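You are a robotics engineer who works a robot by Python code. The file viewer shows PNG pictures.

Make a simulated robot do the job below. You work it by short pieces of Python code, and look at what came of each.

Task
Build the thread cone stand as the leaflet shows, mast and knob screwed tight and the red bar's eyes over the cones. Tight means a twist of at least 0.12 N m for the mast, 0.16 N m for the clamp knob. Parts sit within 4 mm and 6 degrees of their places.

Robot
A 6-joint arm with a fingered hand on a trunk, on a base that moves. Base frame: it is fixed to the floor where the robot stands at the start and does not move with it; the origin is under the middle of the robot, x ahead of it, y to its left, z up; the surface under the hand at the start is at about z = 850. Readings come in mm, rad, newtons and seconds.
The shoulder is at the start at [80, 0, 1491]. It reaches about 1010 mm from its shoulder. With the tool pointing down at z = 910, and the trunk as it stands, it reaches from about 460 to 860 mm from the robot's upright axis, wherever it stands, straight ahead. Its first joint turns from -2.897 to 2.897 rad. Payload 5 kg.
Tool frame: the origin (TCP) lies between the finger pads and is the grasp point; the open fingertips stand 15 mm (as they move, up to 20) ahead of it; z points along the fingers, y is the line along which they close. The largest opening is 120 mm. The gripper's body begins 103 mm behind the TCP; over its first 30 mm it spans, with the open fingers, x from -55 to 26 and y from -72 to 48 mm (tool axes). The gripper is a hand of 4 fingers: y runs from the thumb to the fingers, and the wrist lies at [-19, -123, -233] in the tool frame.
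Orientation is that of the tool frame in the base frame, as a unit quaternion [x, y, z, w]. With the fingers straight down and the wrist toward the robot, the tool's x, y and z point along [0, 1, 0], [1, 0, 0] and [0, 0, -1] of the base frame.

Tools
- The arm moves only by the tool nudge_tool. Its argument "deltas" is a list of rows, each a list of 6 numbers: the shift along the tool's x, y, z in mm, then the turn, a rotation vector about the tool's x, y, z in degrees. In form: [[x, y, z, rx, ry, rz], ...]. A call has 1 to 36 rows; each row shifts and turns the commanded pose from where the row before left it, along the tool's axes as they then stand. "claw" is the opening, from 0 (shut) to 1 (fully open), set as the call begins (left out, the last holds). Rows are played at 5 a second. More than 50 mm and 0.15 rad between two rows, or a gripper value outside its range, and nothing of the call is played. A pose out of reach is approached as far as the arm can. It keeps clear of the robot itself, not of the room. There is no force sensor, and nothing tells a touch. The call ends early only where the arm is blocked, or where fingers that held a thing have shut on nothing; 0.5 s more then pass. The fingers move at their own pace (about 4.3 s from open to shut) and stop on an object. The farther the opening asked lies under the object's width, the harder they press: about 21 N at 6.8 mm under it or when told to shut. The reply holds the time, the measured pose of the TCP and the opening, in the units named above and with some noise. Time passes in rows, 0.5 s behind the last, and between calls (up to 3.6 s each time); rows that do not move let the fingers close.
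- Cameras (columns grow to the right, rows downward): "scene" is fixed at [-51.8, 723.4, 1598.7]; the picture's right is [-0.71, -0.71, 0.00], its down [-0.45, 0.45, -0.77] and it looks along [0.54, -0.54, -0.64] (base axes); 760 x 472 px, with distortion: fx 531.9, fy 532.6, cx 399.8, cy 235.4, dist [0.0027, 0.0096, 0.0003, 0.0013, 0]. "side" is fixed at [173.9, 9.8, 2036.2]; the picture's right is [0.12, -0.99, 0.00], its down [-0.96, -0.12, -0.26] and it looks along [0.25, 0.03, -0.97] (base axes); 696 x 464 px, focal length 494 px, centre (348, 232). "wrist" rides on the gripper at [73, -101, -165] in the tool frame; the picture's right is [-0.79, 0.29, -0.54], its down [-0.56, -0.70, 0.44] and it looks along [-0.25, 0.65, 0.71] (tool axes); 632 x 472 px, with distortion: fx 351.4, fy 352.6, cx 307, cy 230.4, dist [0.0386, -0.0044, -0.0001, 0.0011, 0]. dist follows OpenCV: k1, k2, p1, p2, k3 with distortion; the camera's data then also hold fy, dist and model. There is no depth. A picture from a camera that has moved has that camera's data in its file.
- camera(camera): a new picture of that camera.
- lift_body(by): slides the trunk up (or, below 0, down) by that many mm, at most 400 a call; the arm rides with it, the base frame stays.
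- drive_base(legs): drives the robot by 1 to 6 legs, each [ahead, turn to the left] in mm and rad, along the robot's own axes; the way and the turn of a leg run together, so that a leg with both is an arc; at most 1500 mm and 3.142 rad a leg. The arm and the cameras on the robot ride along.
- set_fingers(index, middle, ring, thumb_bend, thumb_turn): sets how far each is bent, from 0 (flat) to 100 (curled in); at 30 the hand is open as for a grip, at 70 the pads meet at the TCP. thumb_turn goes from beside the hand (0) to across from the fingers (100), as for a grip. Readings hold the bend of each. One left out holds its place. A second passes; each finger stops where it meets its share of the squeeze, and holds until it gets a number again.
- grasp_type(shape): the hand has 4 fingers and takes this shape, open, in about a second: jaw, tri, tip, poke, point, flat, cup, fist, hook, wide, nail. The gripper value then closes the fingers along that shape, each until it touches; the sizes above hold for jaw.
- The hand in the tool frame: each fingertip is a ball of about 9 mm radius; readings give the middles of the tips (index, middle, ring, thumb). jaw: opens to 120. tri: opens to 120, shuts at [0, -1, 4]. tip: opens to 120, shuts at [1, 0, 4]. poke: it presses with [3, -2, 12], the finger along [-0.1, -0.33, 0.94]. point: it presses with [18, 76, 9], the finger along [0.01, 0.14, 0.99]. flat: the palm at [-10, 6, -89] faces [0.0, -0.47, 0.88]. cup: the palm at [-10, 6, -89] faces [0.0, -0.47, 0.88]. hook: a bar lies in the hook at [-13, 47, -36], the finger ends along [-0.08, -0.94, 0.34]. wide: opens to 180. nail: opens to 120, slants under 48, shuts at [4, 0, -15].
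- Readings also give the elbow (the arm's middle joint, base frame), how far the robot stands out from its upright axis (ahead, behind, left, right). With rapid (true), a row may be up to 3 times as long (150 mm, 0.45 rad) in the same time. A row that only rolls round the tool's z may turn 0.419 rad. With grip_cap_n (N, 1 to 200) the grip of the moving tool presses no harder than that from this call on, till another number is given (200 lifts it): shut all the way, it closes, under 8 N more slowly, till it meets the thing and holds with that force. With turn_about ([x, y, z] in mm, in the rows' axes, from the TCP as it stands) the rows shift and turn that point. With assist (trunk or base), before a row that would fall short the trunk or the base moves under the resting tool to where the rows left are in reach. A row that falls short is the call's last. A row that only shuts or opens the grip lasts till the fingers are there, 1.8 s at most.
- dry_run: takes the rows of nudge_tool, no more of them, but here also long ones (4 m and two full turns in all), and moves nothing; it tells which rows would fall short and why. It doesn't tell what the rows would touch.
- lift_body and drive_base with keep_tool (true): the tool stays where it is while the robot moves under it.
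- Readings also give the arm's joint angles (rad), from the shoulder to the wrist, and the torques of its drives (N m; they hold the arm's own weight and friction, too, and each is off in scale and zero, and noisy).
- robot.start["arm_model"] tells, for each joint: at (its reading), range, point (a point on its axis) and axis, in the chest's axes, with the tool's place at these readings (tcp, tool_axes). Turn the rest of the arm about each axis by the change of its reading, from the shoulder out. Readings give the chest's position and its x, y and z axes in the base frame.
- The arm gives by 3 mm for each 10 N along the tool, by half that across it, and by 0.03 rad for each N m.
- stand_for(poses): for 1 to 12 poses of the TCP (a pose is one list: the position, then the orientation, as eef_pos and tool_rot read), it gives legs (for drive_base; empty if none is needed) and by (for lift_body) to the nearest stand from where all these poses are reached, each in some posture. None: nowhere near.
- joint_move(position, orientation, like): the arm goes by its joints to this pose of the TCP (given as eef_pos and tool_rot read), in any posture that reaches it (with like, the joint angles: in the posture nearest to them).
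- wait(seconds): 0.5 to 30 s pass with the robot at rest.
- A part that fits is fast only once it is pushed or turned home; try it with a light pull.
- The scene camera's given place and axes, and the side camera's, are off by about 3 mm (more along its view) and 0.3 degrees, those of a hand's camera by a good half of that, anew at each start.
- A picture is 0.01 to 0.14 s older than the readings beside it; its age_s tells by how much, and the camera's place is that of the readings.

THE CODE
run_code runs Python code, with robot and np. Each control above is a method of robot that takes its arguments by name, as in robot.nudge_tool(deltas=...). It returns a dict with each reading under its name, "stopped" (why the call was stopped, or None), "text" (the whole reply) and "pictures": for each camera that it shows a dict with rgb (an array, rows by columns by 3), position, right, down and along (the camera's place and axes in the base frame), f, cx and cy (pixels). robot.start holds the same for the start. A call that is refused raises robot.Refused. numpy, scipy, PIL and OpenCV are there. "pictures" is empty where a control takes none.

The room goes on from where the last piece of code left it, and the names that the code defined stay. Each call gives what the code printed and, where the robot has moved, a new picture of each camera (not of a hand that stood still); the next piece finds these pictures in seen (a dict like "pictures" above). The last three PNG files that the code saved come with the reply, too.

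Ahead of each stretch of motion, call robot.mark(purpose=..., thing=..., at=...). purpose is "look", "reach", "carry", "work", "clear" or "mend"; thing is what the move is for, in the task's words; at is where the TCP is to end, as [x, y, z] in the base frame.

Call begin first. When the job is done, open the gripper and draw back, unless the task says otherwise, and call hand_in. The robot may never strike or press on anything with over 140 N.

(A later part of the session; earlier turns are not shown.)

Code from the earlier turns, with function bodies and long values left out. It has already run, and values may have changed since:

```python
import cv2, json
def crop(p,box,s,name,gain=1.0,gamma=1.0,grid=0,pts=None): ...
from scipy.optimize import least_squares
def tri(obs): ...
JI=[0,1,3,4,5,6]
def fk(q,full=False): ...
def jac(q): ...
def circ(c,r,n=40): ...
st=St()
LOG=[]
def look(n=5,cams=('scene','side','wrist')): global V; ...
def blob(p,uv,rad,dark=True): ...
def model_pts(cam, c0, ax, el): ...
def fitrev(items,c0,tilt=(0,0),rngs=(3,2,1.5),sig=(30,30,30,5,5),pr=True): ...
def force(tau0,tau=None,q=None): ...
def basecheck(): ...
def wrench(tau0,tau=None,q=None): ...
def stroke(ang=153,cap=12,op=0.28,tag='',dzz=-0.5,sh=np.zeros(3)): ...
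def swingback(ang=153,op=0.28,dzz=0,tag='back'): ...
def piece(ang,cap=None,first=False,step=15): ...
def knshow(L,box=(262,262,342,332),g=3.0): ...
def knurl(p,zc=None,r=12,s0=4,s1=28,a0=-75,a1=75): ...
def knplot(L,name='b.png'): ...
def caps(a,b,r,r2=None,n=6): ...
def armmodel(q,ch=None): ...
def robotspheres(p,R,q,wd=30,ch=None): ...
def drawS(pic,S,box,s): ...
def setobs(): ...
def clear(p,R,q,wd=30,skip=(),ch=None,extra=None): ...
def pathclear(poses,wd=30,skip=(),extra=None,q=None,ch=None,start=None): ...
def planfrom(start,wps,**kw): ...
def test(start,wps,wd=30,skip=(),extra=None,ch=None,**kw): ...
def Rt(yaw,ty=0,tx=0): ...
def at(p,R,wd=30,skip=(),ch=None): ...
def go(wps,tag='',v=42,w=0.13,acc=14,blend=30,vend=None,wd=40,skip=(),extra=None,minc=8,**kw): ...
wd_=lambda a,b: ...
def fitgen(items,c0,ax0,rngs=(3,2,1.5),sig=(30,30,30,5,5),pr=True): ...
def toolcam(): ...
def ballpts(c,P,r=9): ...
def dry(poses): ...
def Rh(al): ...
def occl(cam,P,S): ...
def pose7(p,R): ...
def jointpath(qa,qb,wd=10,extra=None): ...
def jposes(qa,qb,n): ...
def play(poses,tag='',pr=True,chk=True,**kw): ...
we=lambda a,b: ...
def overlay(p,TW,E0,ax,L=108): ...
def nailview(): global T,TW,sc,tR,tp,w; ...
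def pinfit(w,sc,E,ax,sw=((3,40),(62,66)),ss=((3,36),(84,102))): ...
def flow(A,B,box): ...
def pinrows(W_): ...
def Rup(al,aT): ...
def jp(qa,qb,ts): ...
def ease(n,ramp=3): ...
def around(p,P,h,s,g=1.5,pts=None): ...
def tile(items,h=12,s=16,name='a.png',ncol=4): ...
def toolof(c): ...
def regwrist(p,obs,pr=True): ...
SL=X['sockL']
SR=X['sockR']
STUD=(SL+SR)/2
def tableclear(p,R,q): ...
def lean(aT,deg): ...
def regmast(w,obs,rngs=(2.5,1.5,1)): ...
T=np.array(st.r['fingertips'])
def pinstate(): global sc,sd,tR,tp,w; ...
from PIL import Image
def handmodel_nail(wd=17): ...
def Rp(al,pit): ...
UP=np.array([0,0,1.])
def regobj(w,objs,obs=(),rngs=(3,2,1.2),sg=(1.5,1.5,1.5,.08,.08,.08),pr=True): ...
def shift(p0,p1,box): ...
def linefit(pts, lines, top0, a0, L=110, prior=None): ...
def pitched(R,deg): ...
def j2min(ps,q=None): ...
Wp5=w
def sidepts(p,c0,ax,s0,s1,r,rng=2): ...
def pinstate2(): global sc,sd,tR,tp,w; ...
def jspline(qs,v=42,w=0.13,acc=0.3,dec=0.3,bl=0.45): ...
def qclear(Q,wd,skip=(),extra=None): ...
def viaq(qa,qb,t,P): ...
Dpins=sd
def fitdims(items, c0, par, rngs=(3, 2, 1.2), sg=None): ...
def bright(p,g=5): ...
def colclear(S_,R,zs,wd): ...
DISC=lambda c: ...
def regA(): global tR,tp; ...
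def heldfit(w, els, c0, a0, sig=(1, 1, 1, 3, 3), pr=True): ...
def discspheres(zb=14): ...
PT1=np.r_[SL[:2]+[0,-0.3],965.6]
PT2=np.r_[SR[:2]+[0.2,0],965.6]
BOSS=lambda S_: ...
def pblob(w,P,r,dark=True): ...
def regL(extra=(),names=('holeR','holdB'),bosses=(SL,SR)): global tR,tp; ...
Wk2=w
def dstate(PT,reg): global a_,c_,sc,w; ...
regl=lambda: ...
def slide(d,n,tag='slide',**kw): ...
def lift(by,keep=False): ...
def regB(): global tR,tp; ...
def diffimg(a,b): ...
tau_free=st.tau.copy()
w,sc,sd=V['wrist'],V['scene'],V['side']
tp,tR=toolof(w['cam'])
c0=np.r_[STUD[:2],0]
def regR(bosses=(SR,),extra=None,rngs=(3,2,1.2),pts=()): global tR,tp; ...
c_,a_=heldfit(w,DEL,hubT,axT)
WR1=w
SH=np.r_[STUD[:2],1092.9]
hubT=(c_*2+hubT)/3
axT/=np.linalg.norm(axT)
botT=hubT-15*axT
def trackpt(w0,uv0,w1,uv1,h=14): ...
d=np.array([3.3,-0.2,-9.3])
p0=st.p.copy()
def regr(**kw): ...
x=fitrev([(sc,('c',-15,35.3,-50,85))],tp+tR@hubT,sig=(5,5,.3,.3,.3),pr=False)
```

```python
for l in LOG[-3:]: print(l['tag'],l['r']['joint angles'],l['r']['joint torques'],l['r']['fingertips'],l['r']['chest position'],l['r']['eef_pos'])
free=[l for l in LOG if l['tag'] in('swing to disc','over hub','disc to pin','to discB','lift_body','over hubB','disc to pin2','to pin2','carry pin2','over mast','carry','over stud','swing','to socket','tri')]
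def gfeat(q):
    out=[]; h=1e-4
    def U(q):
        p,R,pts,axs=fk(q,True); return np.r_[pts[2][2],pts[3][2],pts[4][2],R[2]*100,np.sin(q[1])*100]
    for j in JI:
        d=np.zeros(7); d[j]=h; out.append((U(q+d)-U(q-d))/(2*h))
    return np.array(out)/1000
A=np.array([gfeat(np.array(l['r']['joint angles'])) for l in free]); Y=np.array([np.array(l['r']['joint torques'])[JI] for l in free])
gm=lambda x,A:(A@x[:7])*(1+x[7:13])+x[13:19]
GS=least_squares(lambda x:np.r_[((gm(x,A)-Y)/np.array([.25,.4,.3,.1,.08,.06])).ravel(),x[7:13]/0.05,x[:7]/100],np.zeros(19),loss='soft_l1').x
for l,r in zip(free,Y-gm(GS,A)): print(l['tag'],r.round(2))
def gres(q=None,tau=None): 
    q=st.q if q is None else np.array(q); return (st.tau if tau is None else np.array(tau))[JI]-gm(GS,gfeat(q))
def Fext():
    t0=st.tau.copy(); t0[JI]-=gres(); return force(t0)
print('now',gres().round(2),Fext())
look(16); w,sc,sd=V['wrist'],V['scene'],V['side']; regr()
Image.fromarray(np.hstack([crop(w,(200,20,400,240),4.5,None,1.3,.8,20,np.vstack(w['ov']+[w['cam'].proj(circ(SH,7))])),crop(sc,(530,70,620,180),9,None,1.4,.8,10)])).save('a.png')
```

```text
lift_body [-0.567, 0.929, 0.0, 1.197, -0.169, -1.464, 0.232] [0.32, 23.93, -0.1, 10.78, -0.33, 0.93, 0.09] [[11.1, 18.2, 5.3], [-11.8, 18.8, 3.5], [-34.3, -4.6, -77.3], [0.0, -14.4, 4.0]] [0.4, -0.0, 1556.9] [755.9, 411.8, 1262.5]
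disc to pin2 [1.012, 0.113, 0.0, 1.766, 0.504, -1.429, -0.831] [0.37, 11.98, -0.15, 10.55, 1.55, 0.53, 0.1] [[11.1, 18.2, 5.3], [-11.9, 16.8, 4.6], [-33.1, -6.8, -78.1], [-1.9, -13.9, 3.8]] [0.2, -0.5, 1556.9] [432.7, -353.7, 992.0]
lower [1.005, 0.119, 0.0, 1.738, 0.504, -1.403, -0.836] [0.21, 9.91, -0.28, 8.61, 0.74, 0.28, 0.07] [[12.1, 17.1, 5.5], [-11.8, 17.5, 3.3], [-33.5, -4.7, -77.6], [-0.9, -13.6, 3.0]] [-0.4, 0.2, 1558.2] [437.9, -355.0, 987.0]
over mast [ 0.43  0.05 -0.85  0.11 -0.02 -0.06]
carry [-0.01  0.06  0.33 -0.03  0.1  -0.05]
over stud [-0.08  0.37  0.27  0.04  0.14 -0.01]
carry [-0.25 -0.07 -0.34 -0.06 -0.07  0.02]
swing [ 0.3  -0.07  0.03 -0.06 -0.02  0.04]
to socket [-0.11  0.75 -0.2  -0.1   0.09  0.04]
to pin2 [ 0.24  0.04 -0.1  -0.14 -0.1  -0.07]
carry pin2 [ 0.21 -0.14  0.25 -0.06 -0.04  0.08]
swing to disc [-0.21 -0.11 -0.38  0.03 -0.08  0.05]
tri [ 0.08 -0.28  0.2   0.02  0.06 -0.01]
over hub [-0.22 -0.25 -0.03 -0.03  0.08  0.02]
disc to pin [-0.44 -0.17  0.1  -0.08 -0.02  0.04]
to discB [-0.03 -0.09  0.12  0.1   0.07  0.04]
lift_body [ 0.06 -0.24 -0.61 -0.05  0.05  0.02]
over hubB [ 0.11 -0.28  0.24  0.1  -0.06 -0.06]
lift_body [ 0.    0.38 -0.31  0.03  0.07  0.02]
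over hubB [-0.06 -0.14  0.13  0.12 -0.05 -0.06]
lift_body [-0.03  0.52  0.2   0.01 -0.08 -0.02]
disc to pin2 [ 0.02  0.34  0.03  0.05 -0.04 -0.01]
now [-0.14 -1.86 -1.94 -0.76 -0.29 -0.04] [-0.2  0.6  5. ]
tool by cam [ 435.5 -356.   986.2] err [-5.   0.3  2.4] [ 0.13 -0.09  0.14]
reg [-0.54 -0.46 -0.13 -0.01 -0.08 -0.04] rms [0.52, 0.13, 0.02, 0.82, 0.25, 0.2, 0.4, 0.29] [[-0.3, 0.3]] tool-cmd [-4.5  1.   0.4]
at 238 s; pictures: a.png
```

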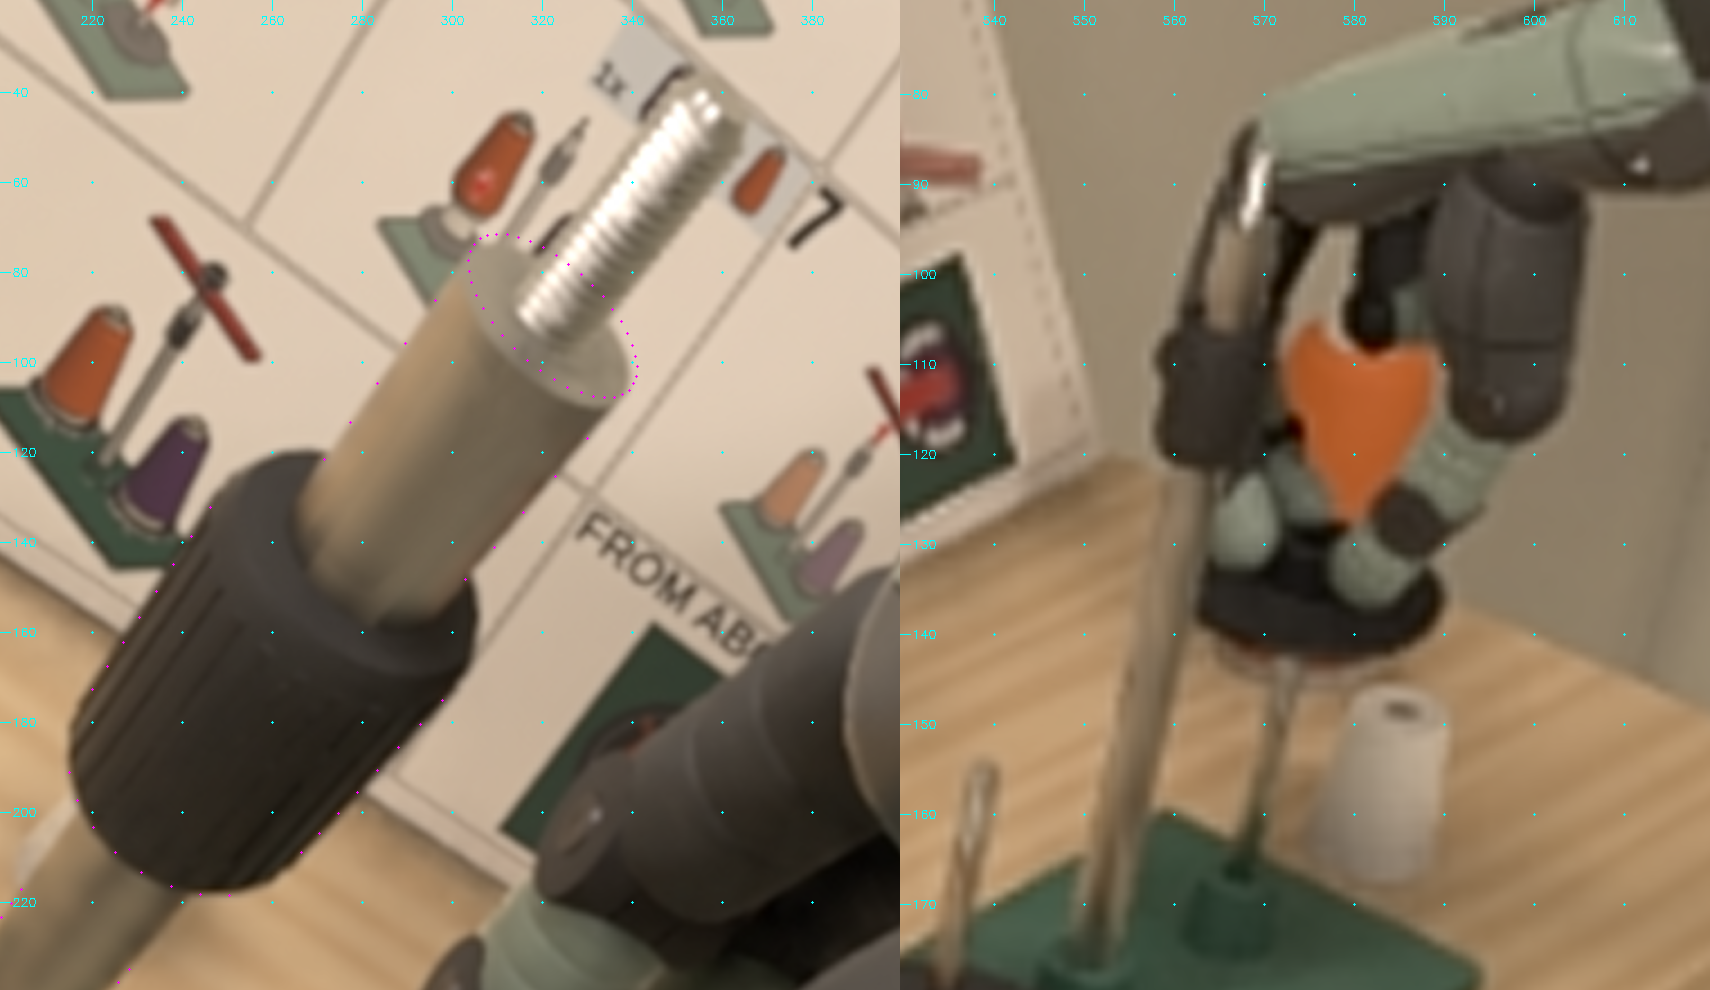

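```python
p0=st.p.copy()
play([(p0+[-.4,.1,2.5],st.R),(p0+[-1.5,.5,2.8],st.R)],'centre',pr=False); print(Fext())
botT=hubT-16*axT
dstate(PT2,regr)
x=fitrev([(sc,('c',-15,35.3,-50,85))],tp+tR@hubT,sig=(5,5,.3,.3,.3),pr=False); print('scene',x[:3]-[0,0,16]-PT2)
```

```text
[-0.4  0.2  0. ]
tool by cam [ 433.8 -354.4  986.5] err [-5.2  1.5 -0.1] [0.2  0.03 0.04]
reg [-0.37 -0.54 -0.52  0.   -0.14 -0.05] rms [0.75, 0.13, 0.03, 0.71, 0.26, 0.18, 0.48, 0.39] [[-0.4, 0.7]] tool-cmd [-4.9  2.3 -1.8]
held [0.6 3.7 0.1] [ 0.     0.016 -1.   ] hole bottom - pin [-0.2  0.9  2.9]
scene [0.92579477 1.4471235  2.88213215]
at 239 s; pictures: scene, wrist, side, b.png
```

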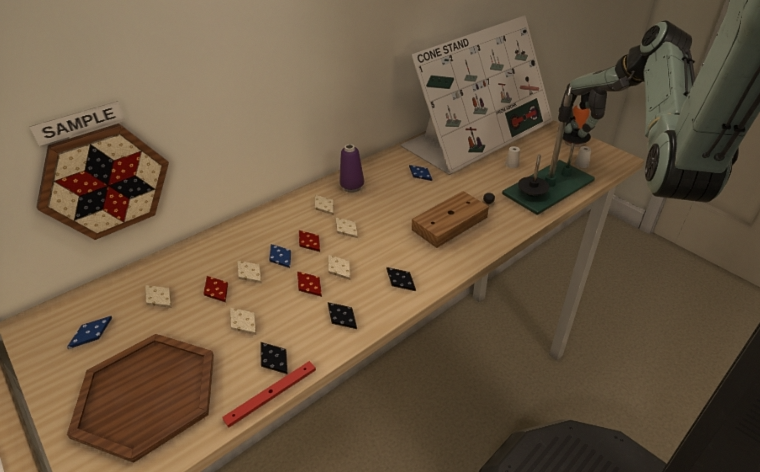

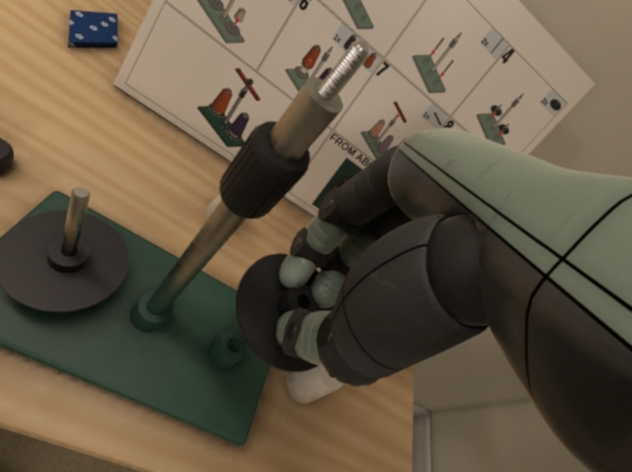

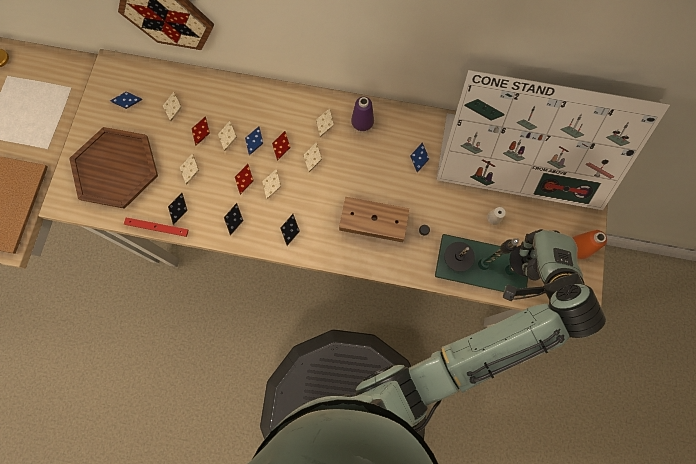

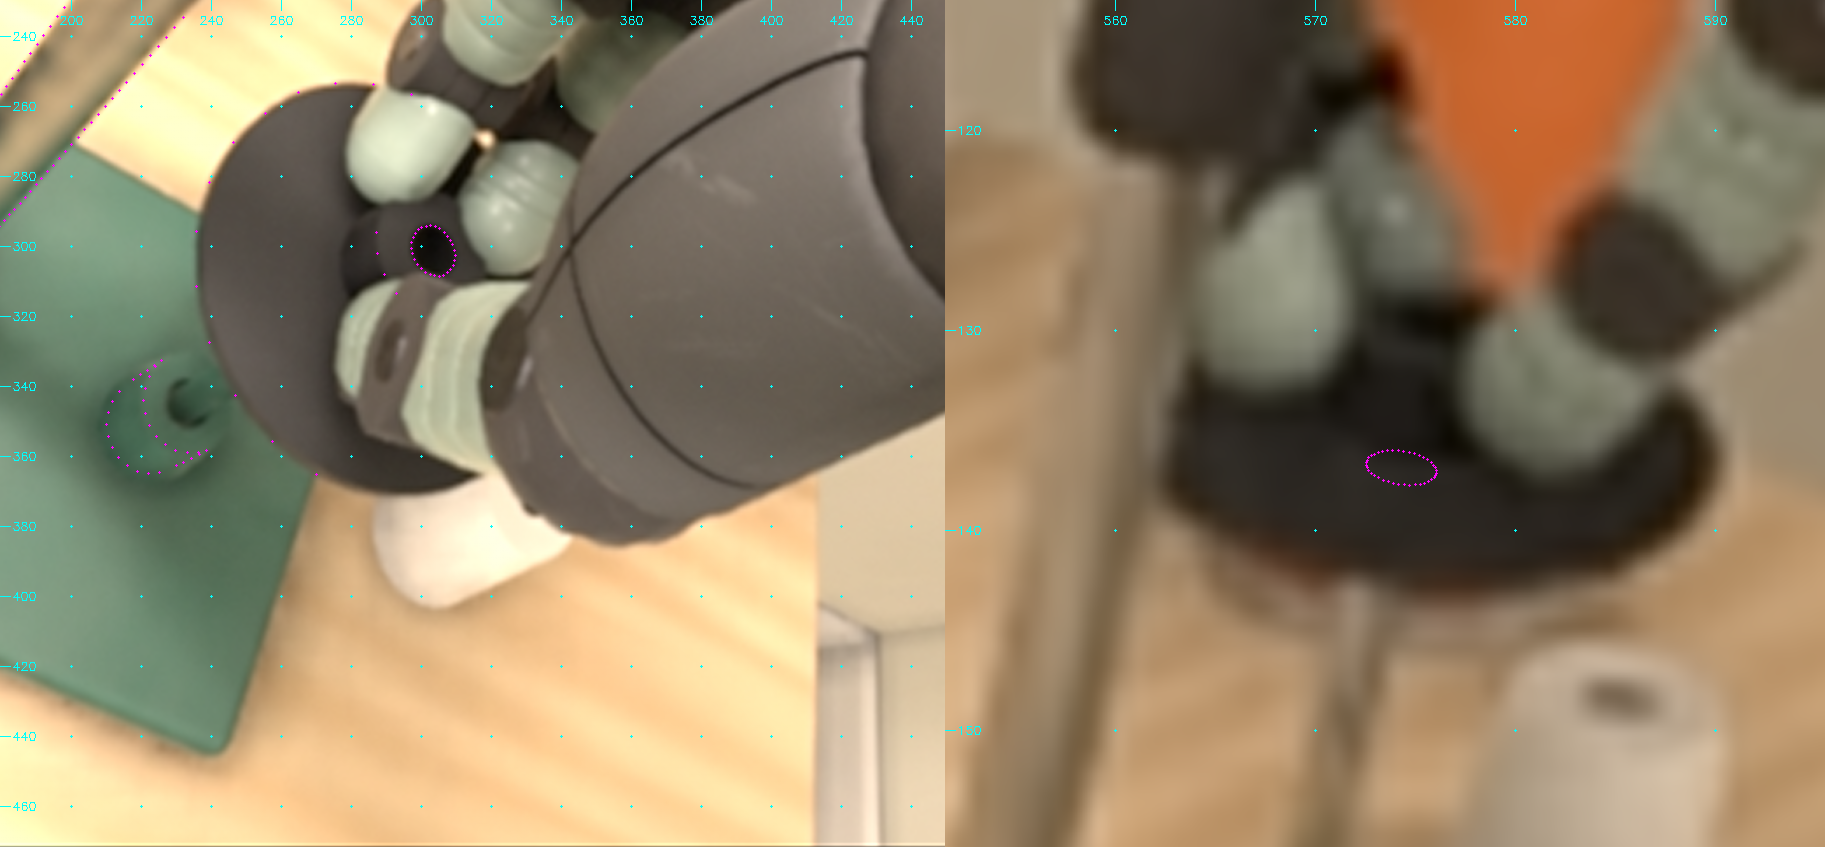

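```python
p0=st.p.copy()
play([(p0+[-.1,-.7,z],st.R) for z in(-.5,-2,-4)],'on',pr=False); print(Fext())
dstate(PT2,regr)
x=fitrev([(sc,('c',-15,35.3,-50,85))],tp+tR@hubT,sig=(5,5,.3,.3,.3),pr=False); print('scene',x[:3]-[0,0,16]-PT2)
```

```text
[-0.2  0.7  5.6]
tool by cam [ 433.6 -356.3  985.4] err [-5.3  0.3  2.8] [ 0.08 -0.14  0.06]
reg [-0.03 -0.99 -0.1   0.02 -0.13 -0.04] rms [0.64, 0.44, 0.05, 0.66, 0.29, 0.18, 0.46, 0.42] [[-0.4, 0.6]] tool-cmd [-4.3  0.9  1.1]
held [ 0.5  3.8 -0.1] [ 0.002  0.001 -1.   ] hole bottom - pin [ 0.4 -1.3  1.9]
scene [ 1.27894757 -0.43874164  1.8583247 ]
at 240 s; pictures: scene, wrist, side, b.png
```

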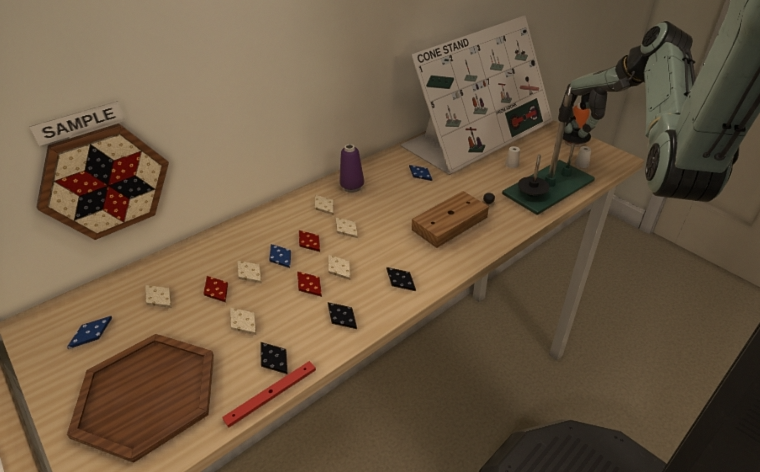

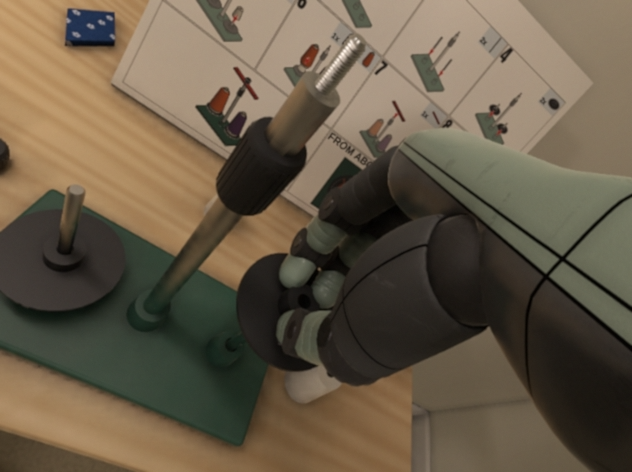

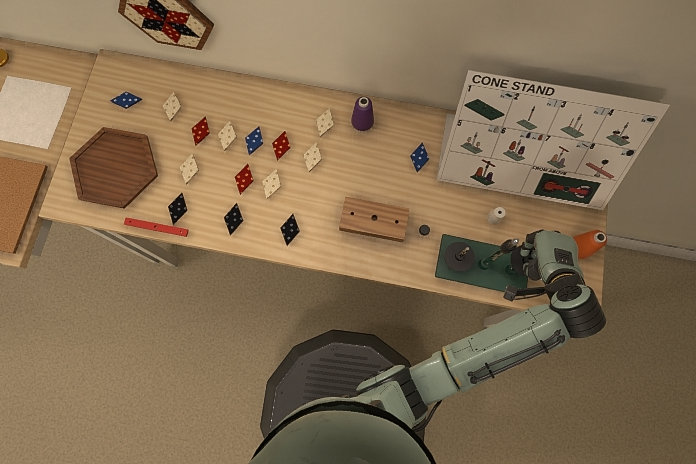

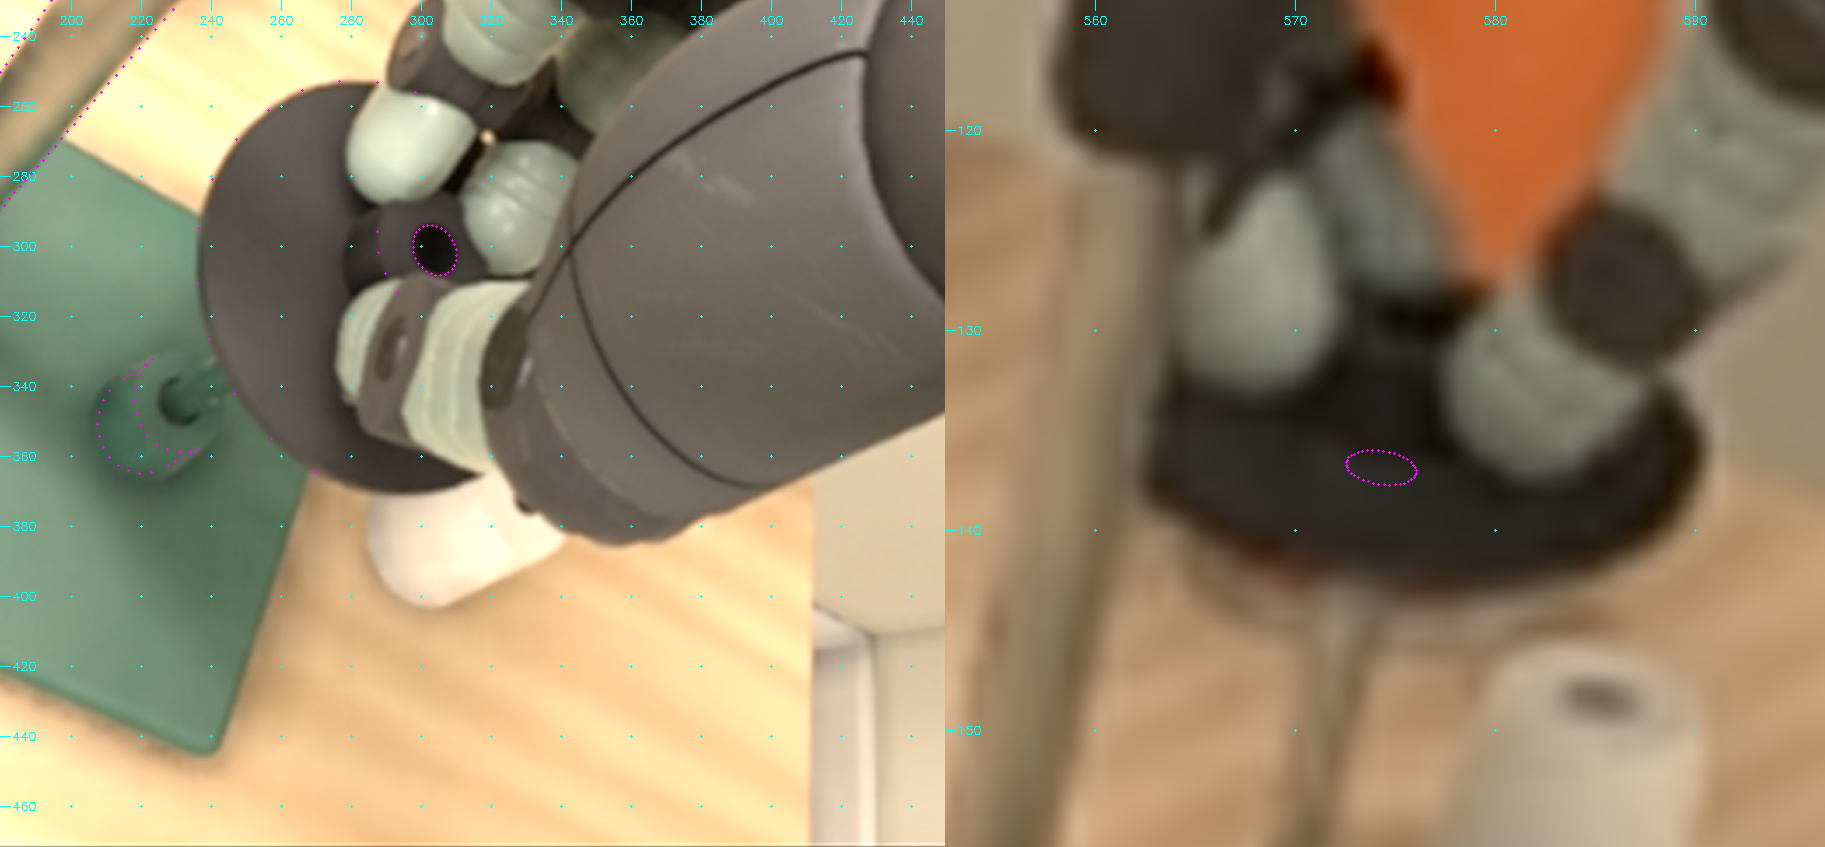

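```python
look(30,('wrist','scene')); w,sc=V['wrist'],V['scene']; regr(); Wc1=w
c=w['cam']; uh=blob(bright(w,5),(303.5,301),7)
wb=bright(w,3); x=fitrev([(wb,('c',0,5.2,-110,110)),(wb,('c',0,11,-70,70))],SR,sig=(3,3,.001,.001,.001)); us=c.proj(x[:3])
for H in(15,16):
  for h in(164,165,166):
    a=c.ray(uh); b=c.ray(us); hh=c.t[2]-(tp+tR@c_)[2]+h-165
    print(H,h,(a*hh/-a[2]-b*(hh+H+82.7)/-b[2]).round(2))
print('axis',tR@a_)
# pin 2 top from earlier views
print('pin2 top',tri([(Dpins['cam'],blob(Dpins,(524.9,261),1.6,False)),(Wk2['cam'],(423.0,397.3))])-SR)
ims=[around(w,SR+[0,0,8],22,20,4,c.proj(np.vstack([circ(x[:3],5.2),model_pts(c,x[:3],UP,('s',0,30,4,4,(1,-1)))[0]]))),around(Wk2,SR+[0,0,45],55,8,1.8,Wk2['cam'].proj(np.vstack([circ(SR,5.2),circ(SR+[0,0,82.7],4),model_pts(Wk2['cam'],SR,UP,('s',0,82,4,4,(1,-1)))[0]])))]
Image.fromarray(np.hstack(ims)).save('a.png')
Image.fromarray(np.hstack([crop(p,(560,132,584,172),20,None,1.7,.9,5,p['cam'].proj(model_pts(p['cam'],SR,UP,('s',0,82,4,4,(1,-1)))[0])) for p in(sc,)]+[crop(w,(280,280,330,330),16,None,6,.9,5,np.array(uh))])).save('b.png')
```

```text
tool by cam [ 433.6 -356.3  985.4] err [-5.3  0.3  2.8] [ 0.08 -0.14  0.06]
reg [-0.05 -0.99 -0.09  0.02 -0.13 -0.04] rms [0.67, 0.44, 0.02, 0.66, 0.29, 0.19, 0.47, 0.42] [[-0.4, 0.6]] tool-cmd [-4.3  0.9  1.1]
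fit [ 437.35 -354.26  882.9    -0.      0.  ] sd [0.12 0.13 0.   0.   0.  ] rms px [0.32, 0.56]
15 164 [ 2.37 -2.46 97.7 ]
15 165 [ 2.6  -2.67 97.7 ]
15 166 [ 2.84 -2.89 97.7 ]
16 164 [ 2.   -2.14 98.7 ]
16 165 [ 2.24 -2.35 98.7 ]
16 166 [ 2.48 -2.56 98.7 ]
axis [-0.02516569  0.00221409  0.99968084]
pin2 top [-0.29042346  0.55285761 84.66067045]
at 240 s; pictures: a.png, b.png
```

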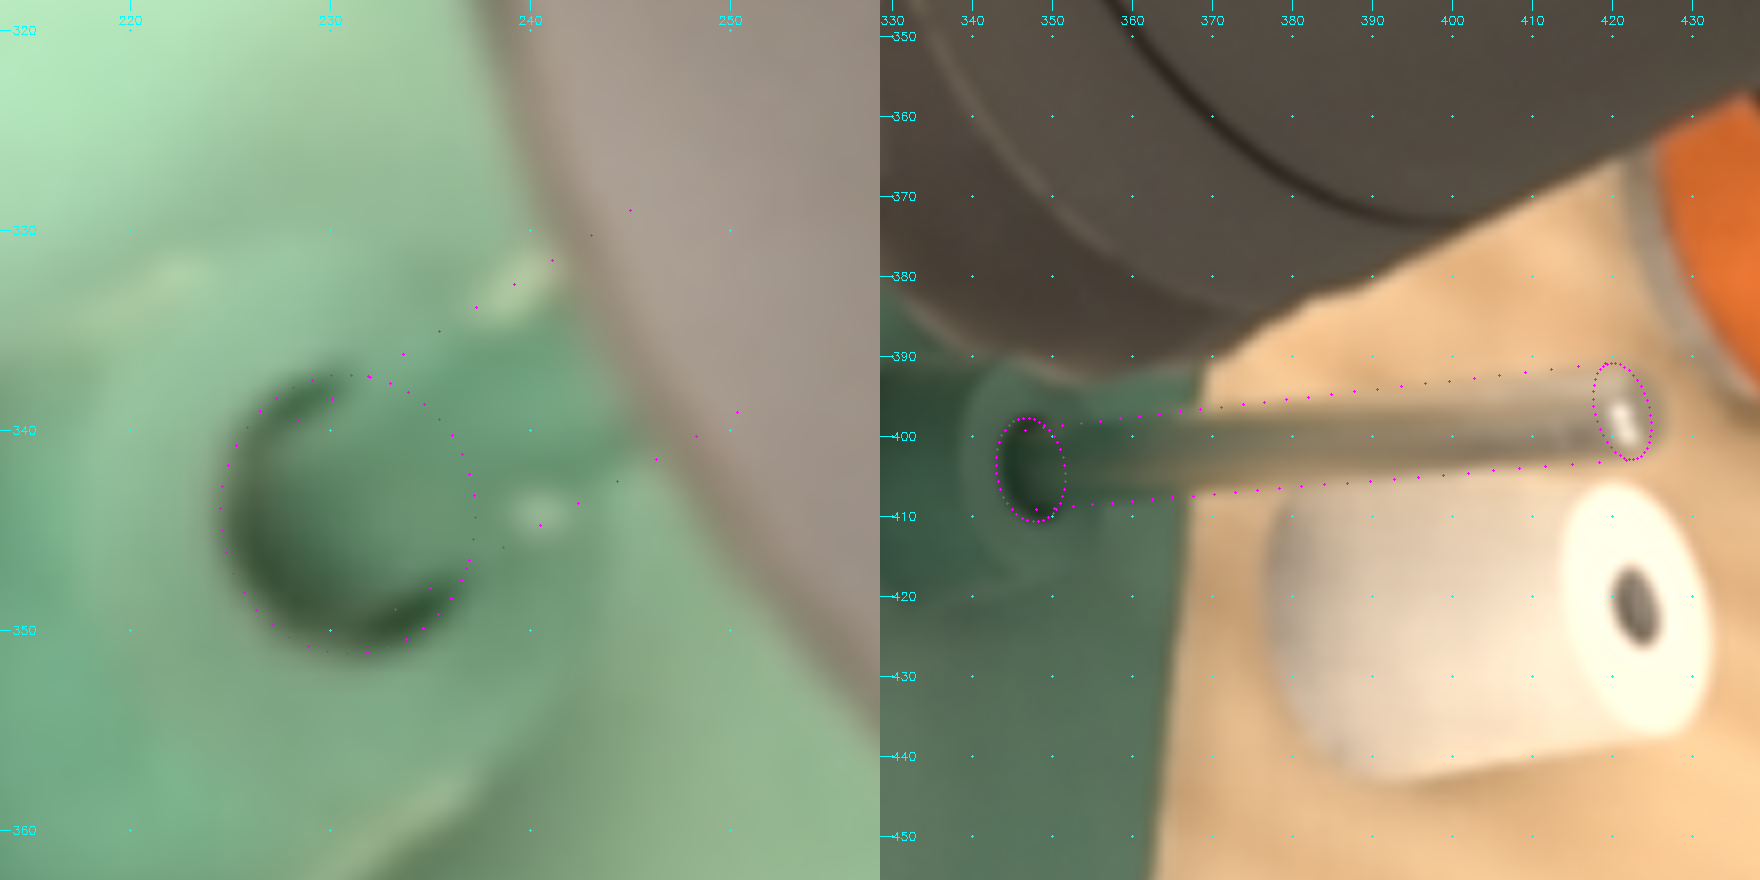

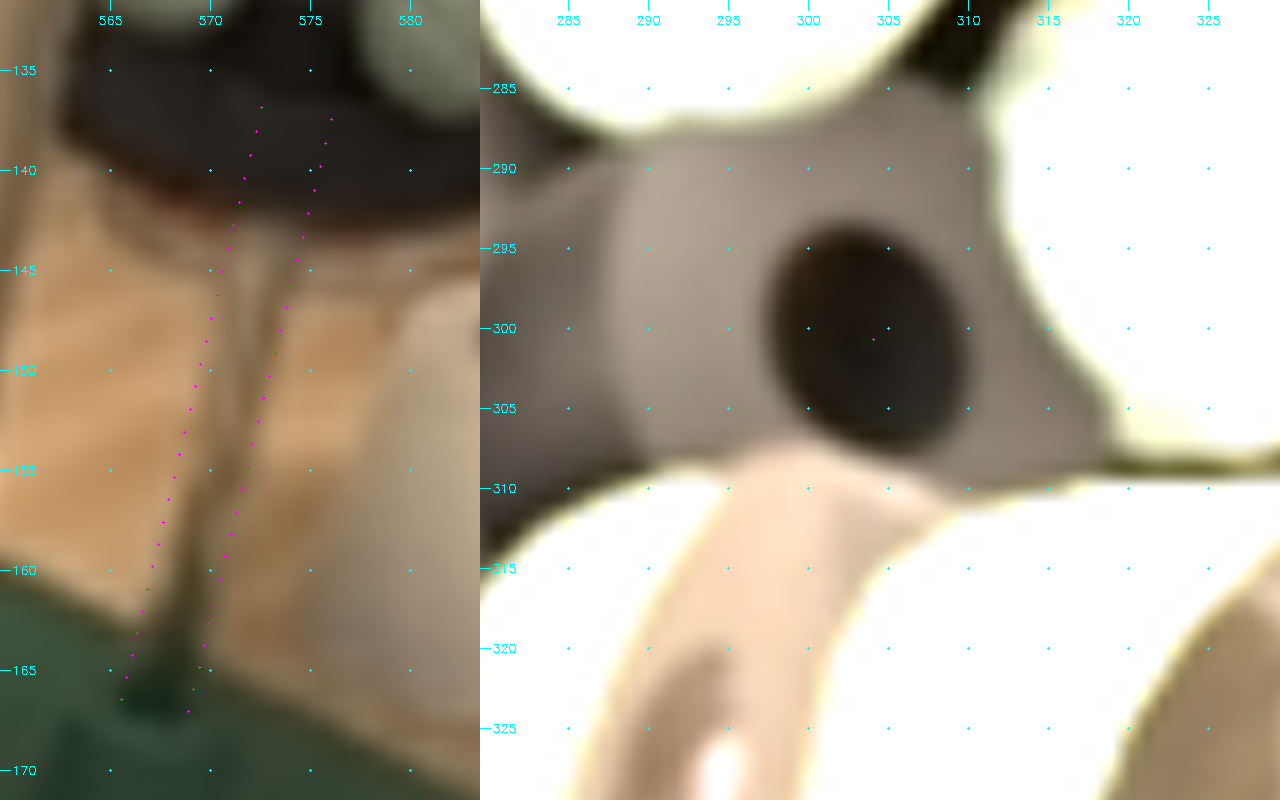

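```python
p0=st.p.copy(); s=np.array([-1.2,.5,0])
play([(p0+s*.4+[0,0,3.5],st.R),(p0+s+[0,0,3.8],st.R),(p0+s+[0,0,2],st.R),(p0+s+[0,0,0],st.R)],'on',pr=False); print(Fext())
PT2=SR+[0,0.2,84.2]; PT1=SL+[0,-0.2,84.2]
dstate(PT2,regr)
def direct(S_):
    c=w['cam']; wb=bright(w,3); x=fitrev([(wb,('c',0,5.2,-110,110)),(wb,('c',0,11,-70,70))],S_,sig=(3,3,.001,.001,.001),pr=False); print('by socket',(tp+tR@(c_-16*a_)-x[:3]).round(1))
direct(SR)
```

```text
[-0.7  1.   7.1]
tool by cam [ 433.3 -355.3  985.3] err [-4.4  0.7  2.7] [ 0.12 -0.1   0.03]
reg [ 0.17 -1.3  -0.94 -0.01 -0.04  0.01] rms [0.1, 0.04, 0.11, 0.82, 0.24, 0.29, 0.27, 0.53] [[-0.1, -0.4]] tool-cmd [-3.7  1.4  2. ]
held [ 0.5  3.8 -0.2] [ 0.008  0.004 -1.   ] hole bottom - pin [-0.1 -0.5  1.2]
by socket [ 1.  -0.2 86. ]
at 241 s; pictures: scene, wrist, side, b.png
```

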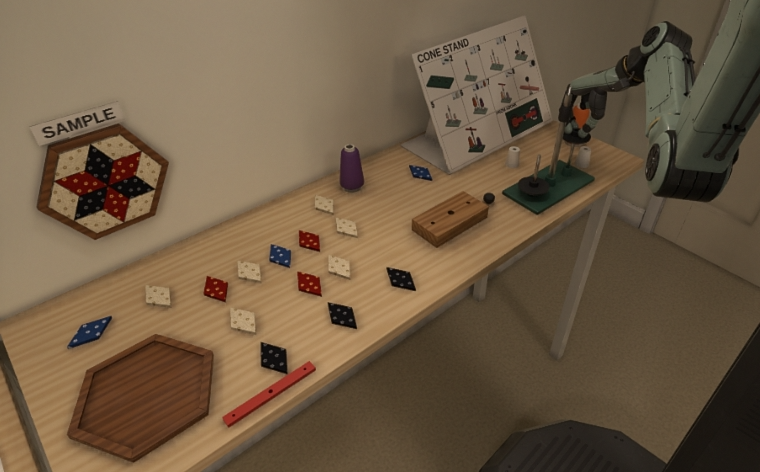

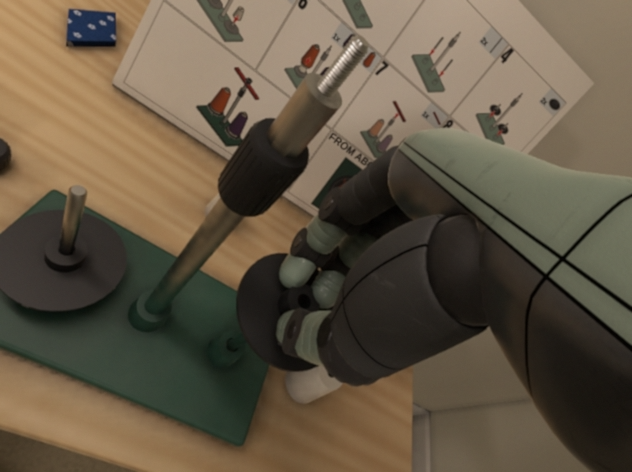

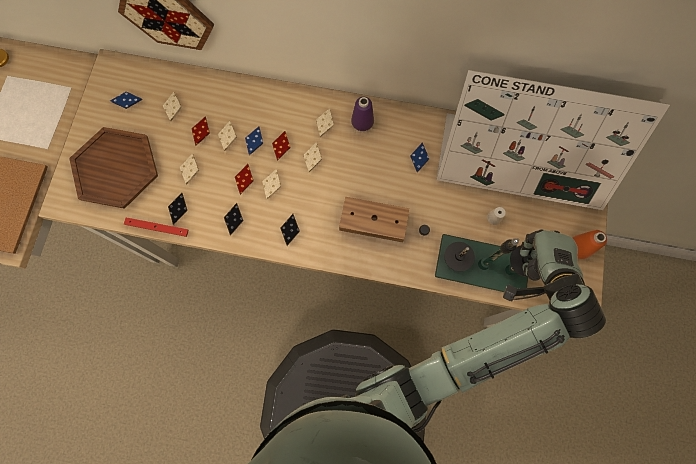

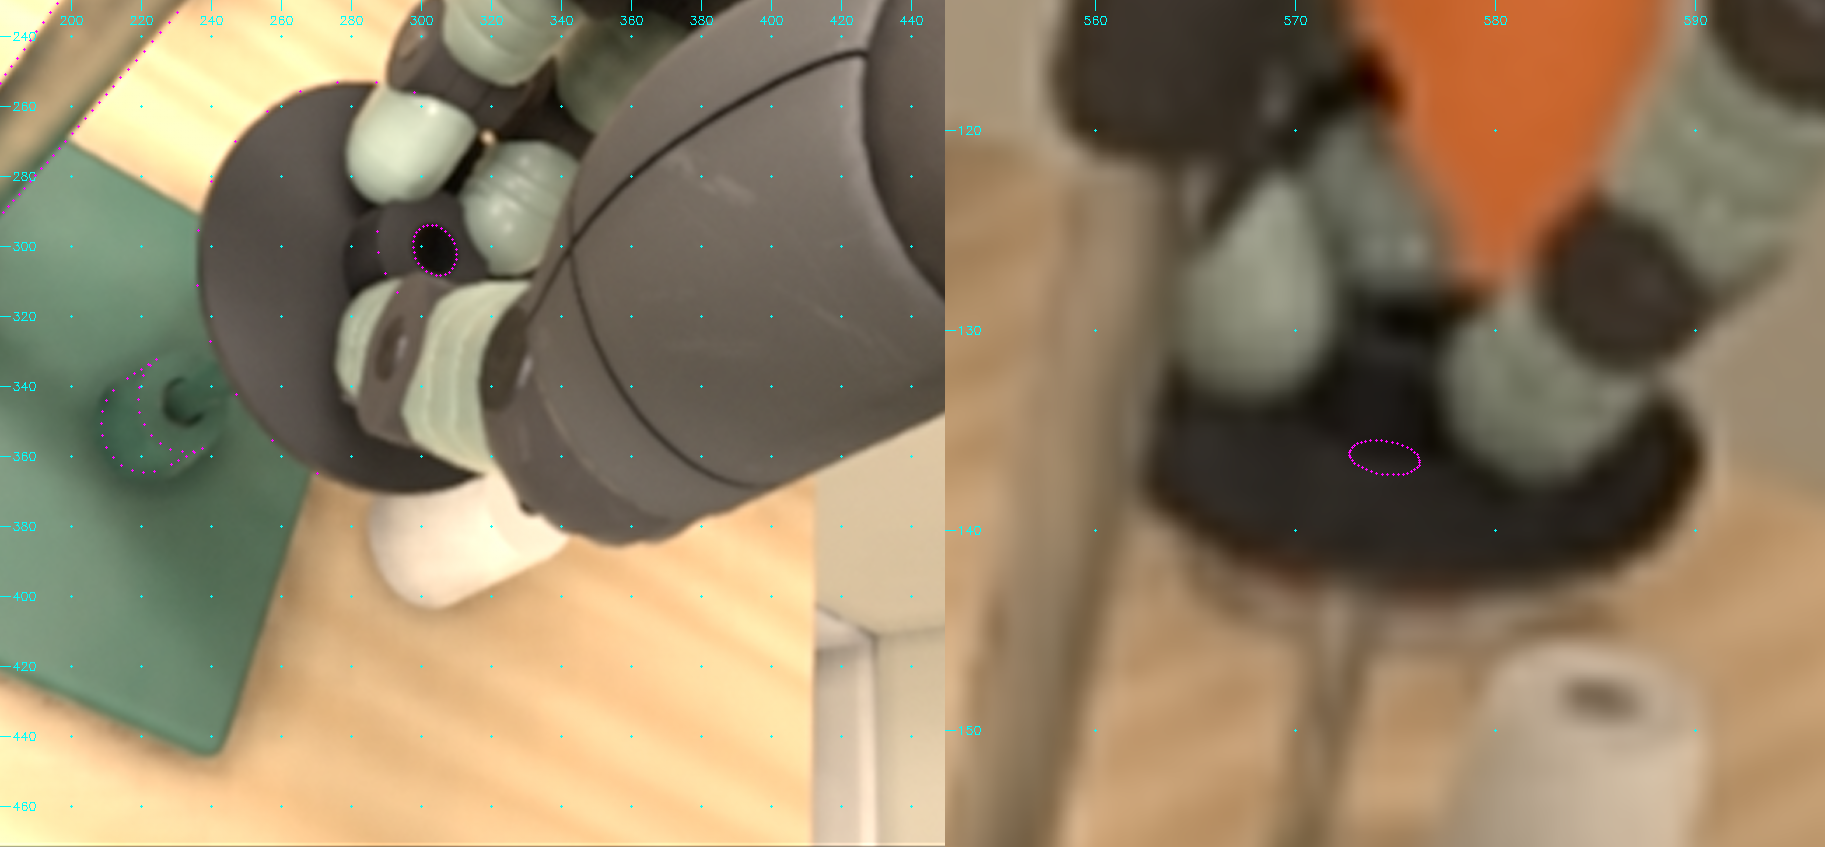

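```python
Sc1=sc
look(30,('wrist','scene','side')); w,sc,sd=V['wrist'],V['scene'],V['side']; regr(); Wc2=w
ims=[]
for p in(WR1,Wc1,w):
    c=p['cam']; wb=bright(p,3); x=fitrev([(wb,('c',0,11,-70,70)),(wb,('s',-19,-2,11,11,(1,-1))),(wb,('c',0,5.2,-110,110))],SR,sig=(3,3,.001,.001,.001))
    ims.append(around(p,x[:3]+[0,0,4],18,17,4,c.proj(np.vstack([circ(x[:3],5.1,24),model_pts(c,x[:3],UP,('s',0,20,4,4,(1,-1)))[0]]))))
Image.fromarray(np.hstack(ims)).save('a.png')
Image.fromarray(np.hstack([crop(sc,(560,132,584,172),20,None,1.7,.9,5,sc['cam'].proj(model_pts(sc['cam'],SR,UP,('s',0,82,4,4,(1,-1)))[0])),crop(Wp5,(440,355,480,395),20,None,4,.9,5),around(sd,PT2,20,20,1.7,sd['cam'].proj(circ(PT2+[0,0,2],35.3)))[:,:600]])).save('b.png')
R_=np.mean([gres(l['r']['joint angles'],l['r']['joint torques']) for l in LOG[-4:] if l['tag']!='centre'],0); J=jac(st.q); J[:3]/=1000; F=Fext(); print(R_.round(2),(-J.T[:,:3]@[-.4,.8,5.9]).round(2))
```

```text
tool by cam [ 433.3 -355.3  985.3] err [-4.4  0.7  2.7] [ 0.12 -0.1   0.03]
reg [ 0.15 -1.26 -0.76  0.01 -0.05  0.01] rms [0.52, 0.05, 0.1, 0.8, 0.26, 0.25, 0.29, 0.59] [[-0.2, -0.5]] tool-cmd [-3.6  1.3  1.8]
fit [ 436.65 -354.48  882.9     0.      0.  ] sd [0.13 0.12 0.   0.   0.  ] rms px [0.48, 0.79, 0.42]
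fit [ 437.28 -354.33  882.9     0.      0.  ] sd [0.12 0.13 0.   0.   0.  ] rms px [0.55, 0.79, 0.34]
fit [ 437.04 -354.67  882.9     0.      0.  ] sd [0.13 0.12 0.   0.   0.  ] rms px [0.52, 0.96, 0.51]
[-0.01 -2.22 -2.33 -0.76 -0.28 -0.1 ] [ 0.14 -2.38 -2.24 -0.68 -0.22 -0.1 ]
at 241 s; pictures: a.png, b.png
```

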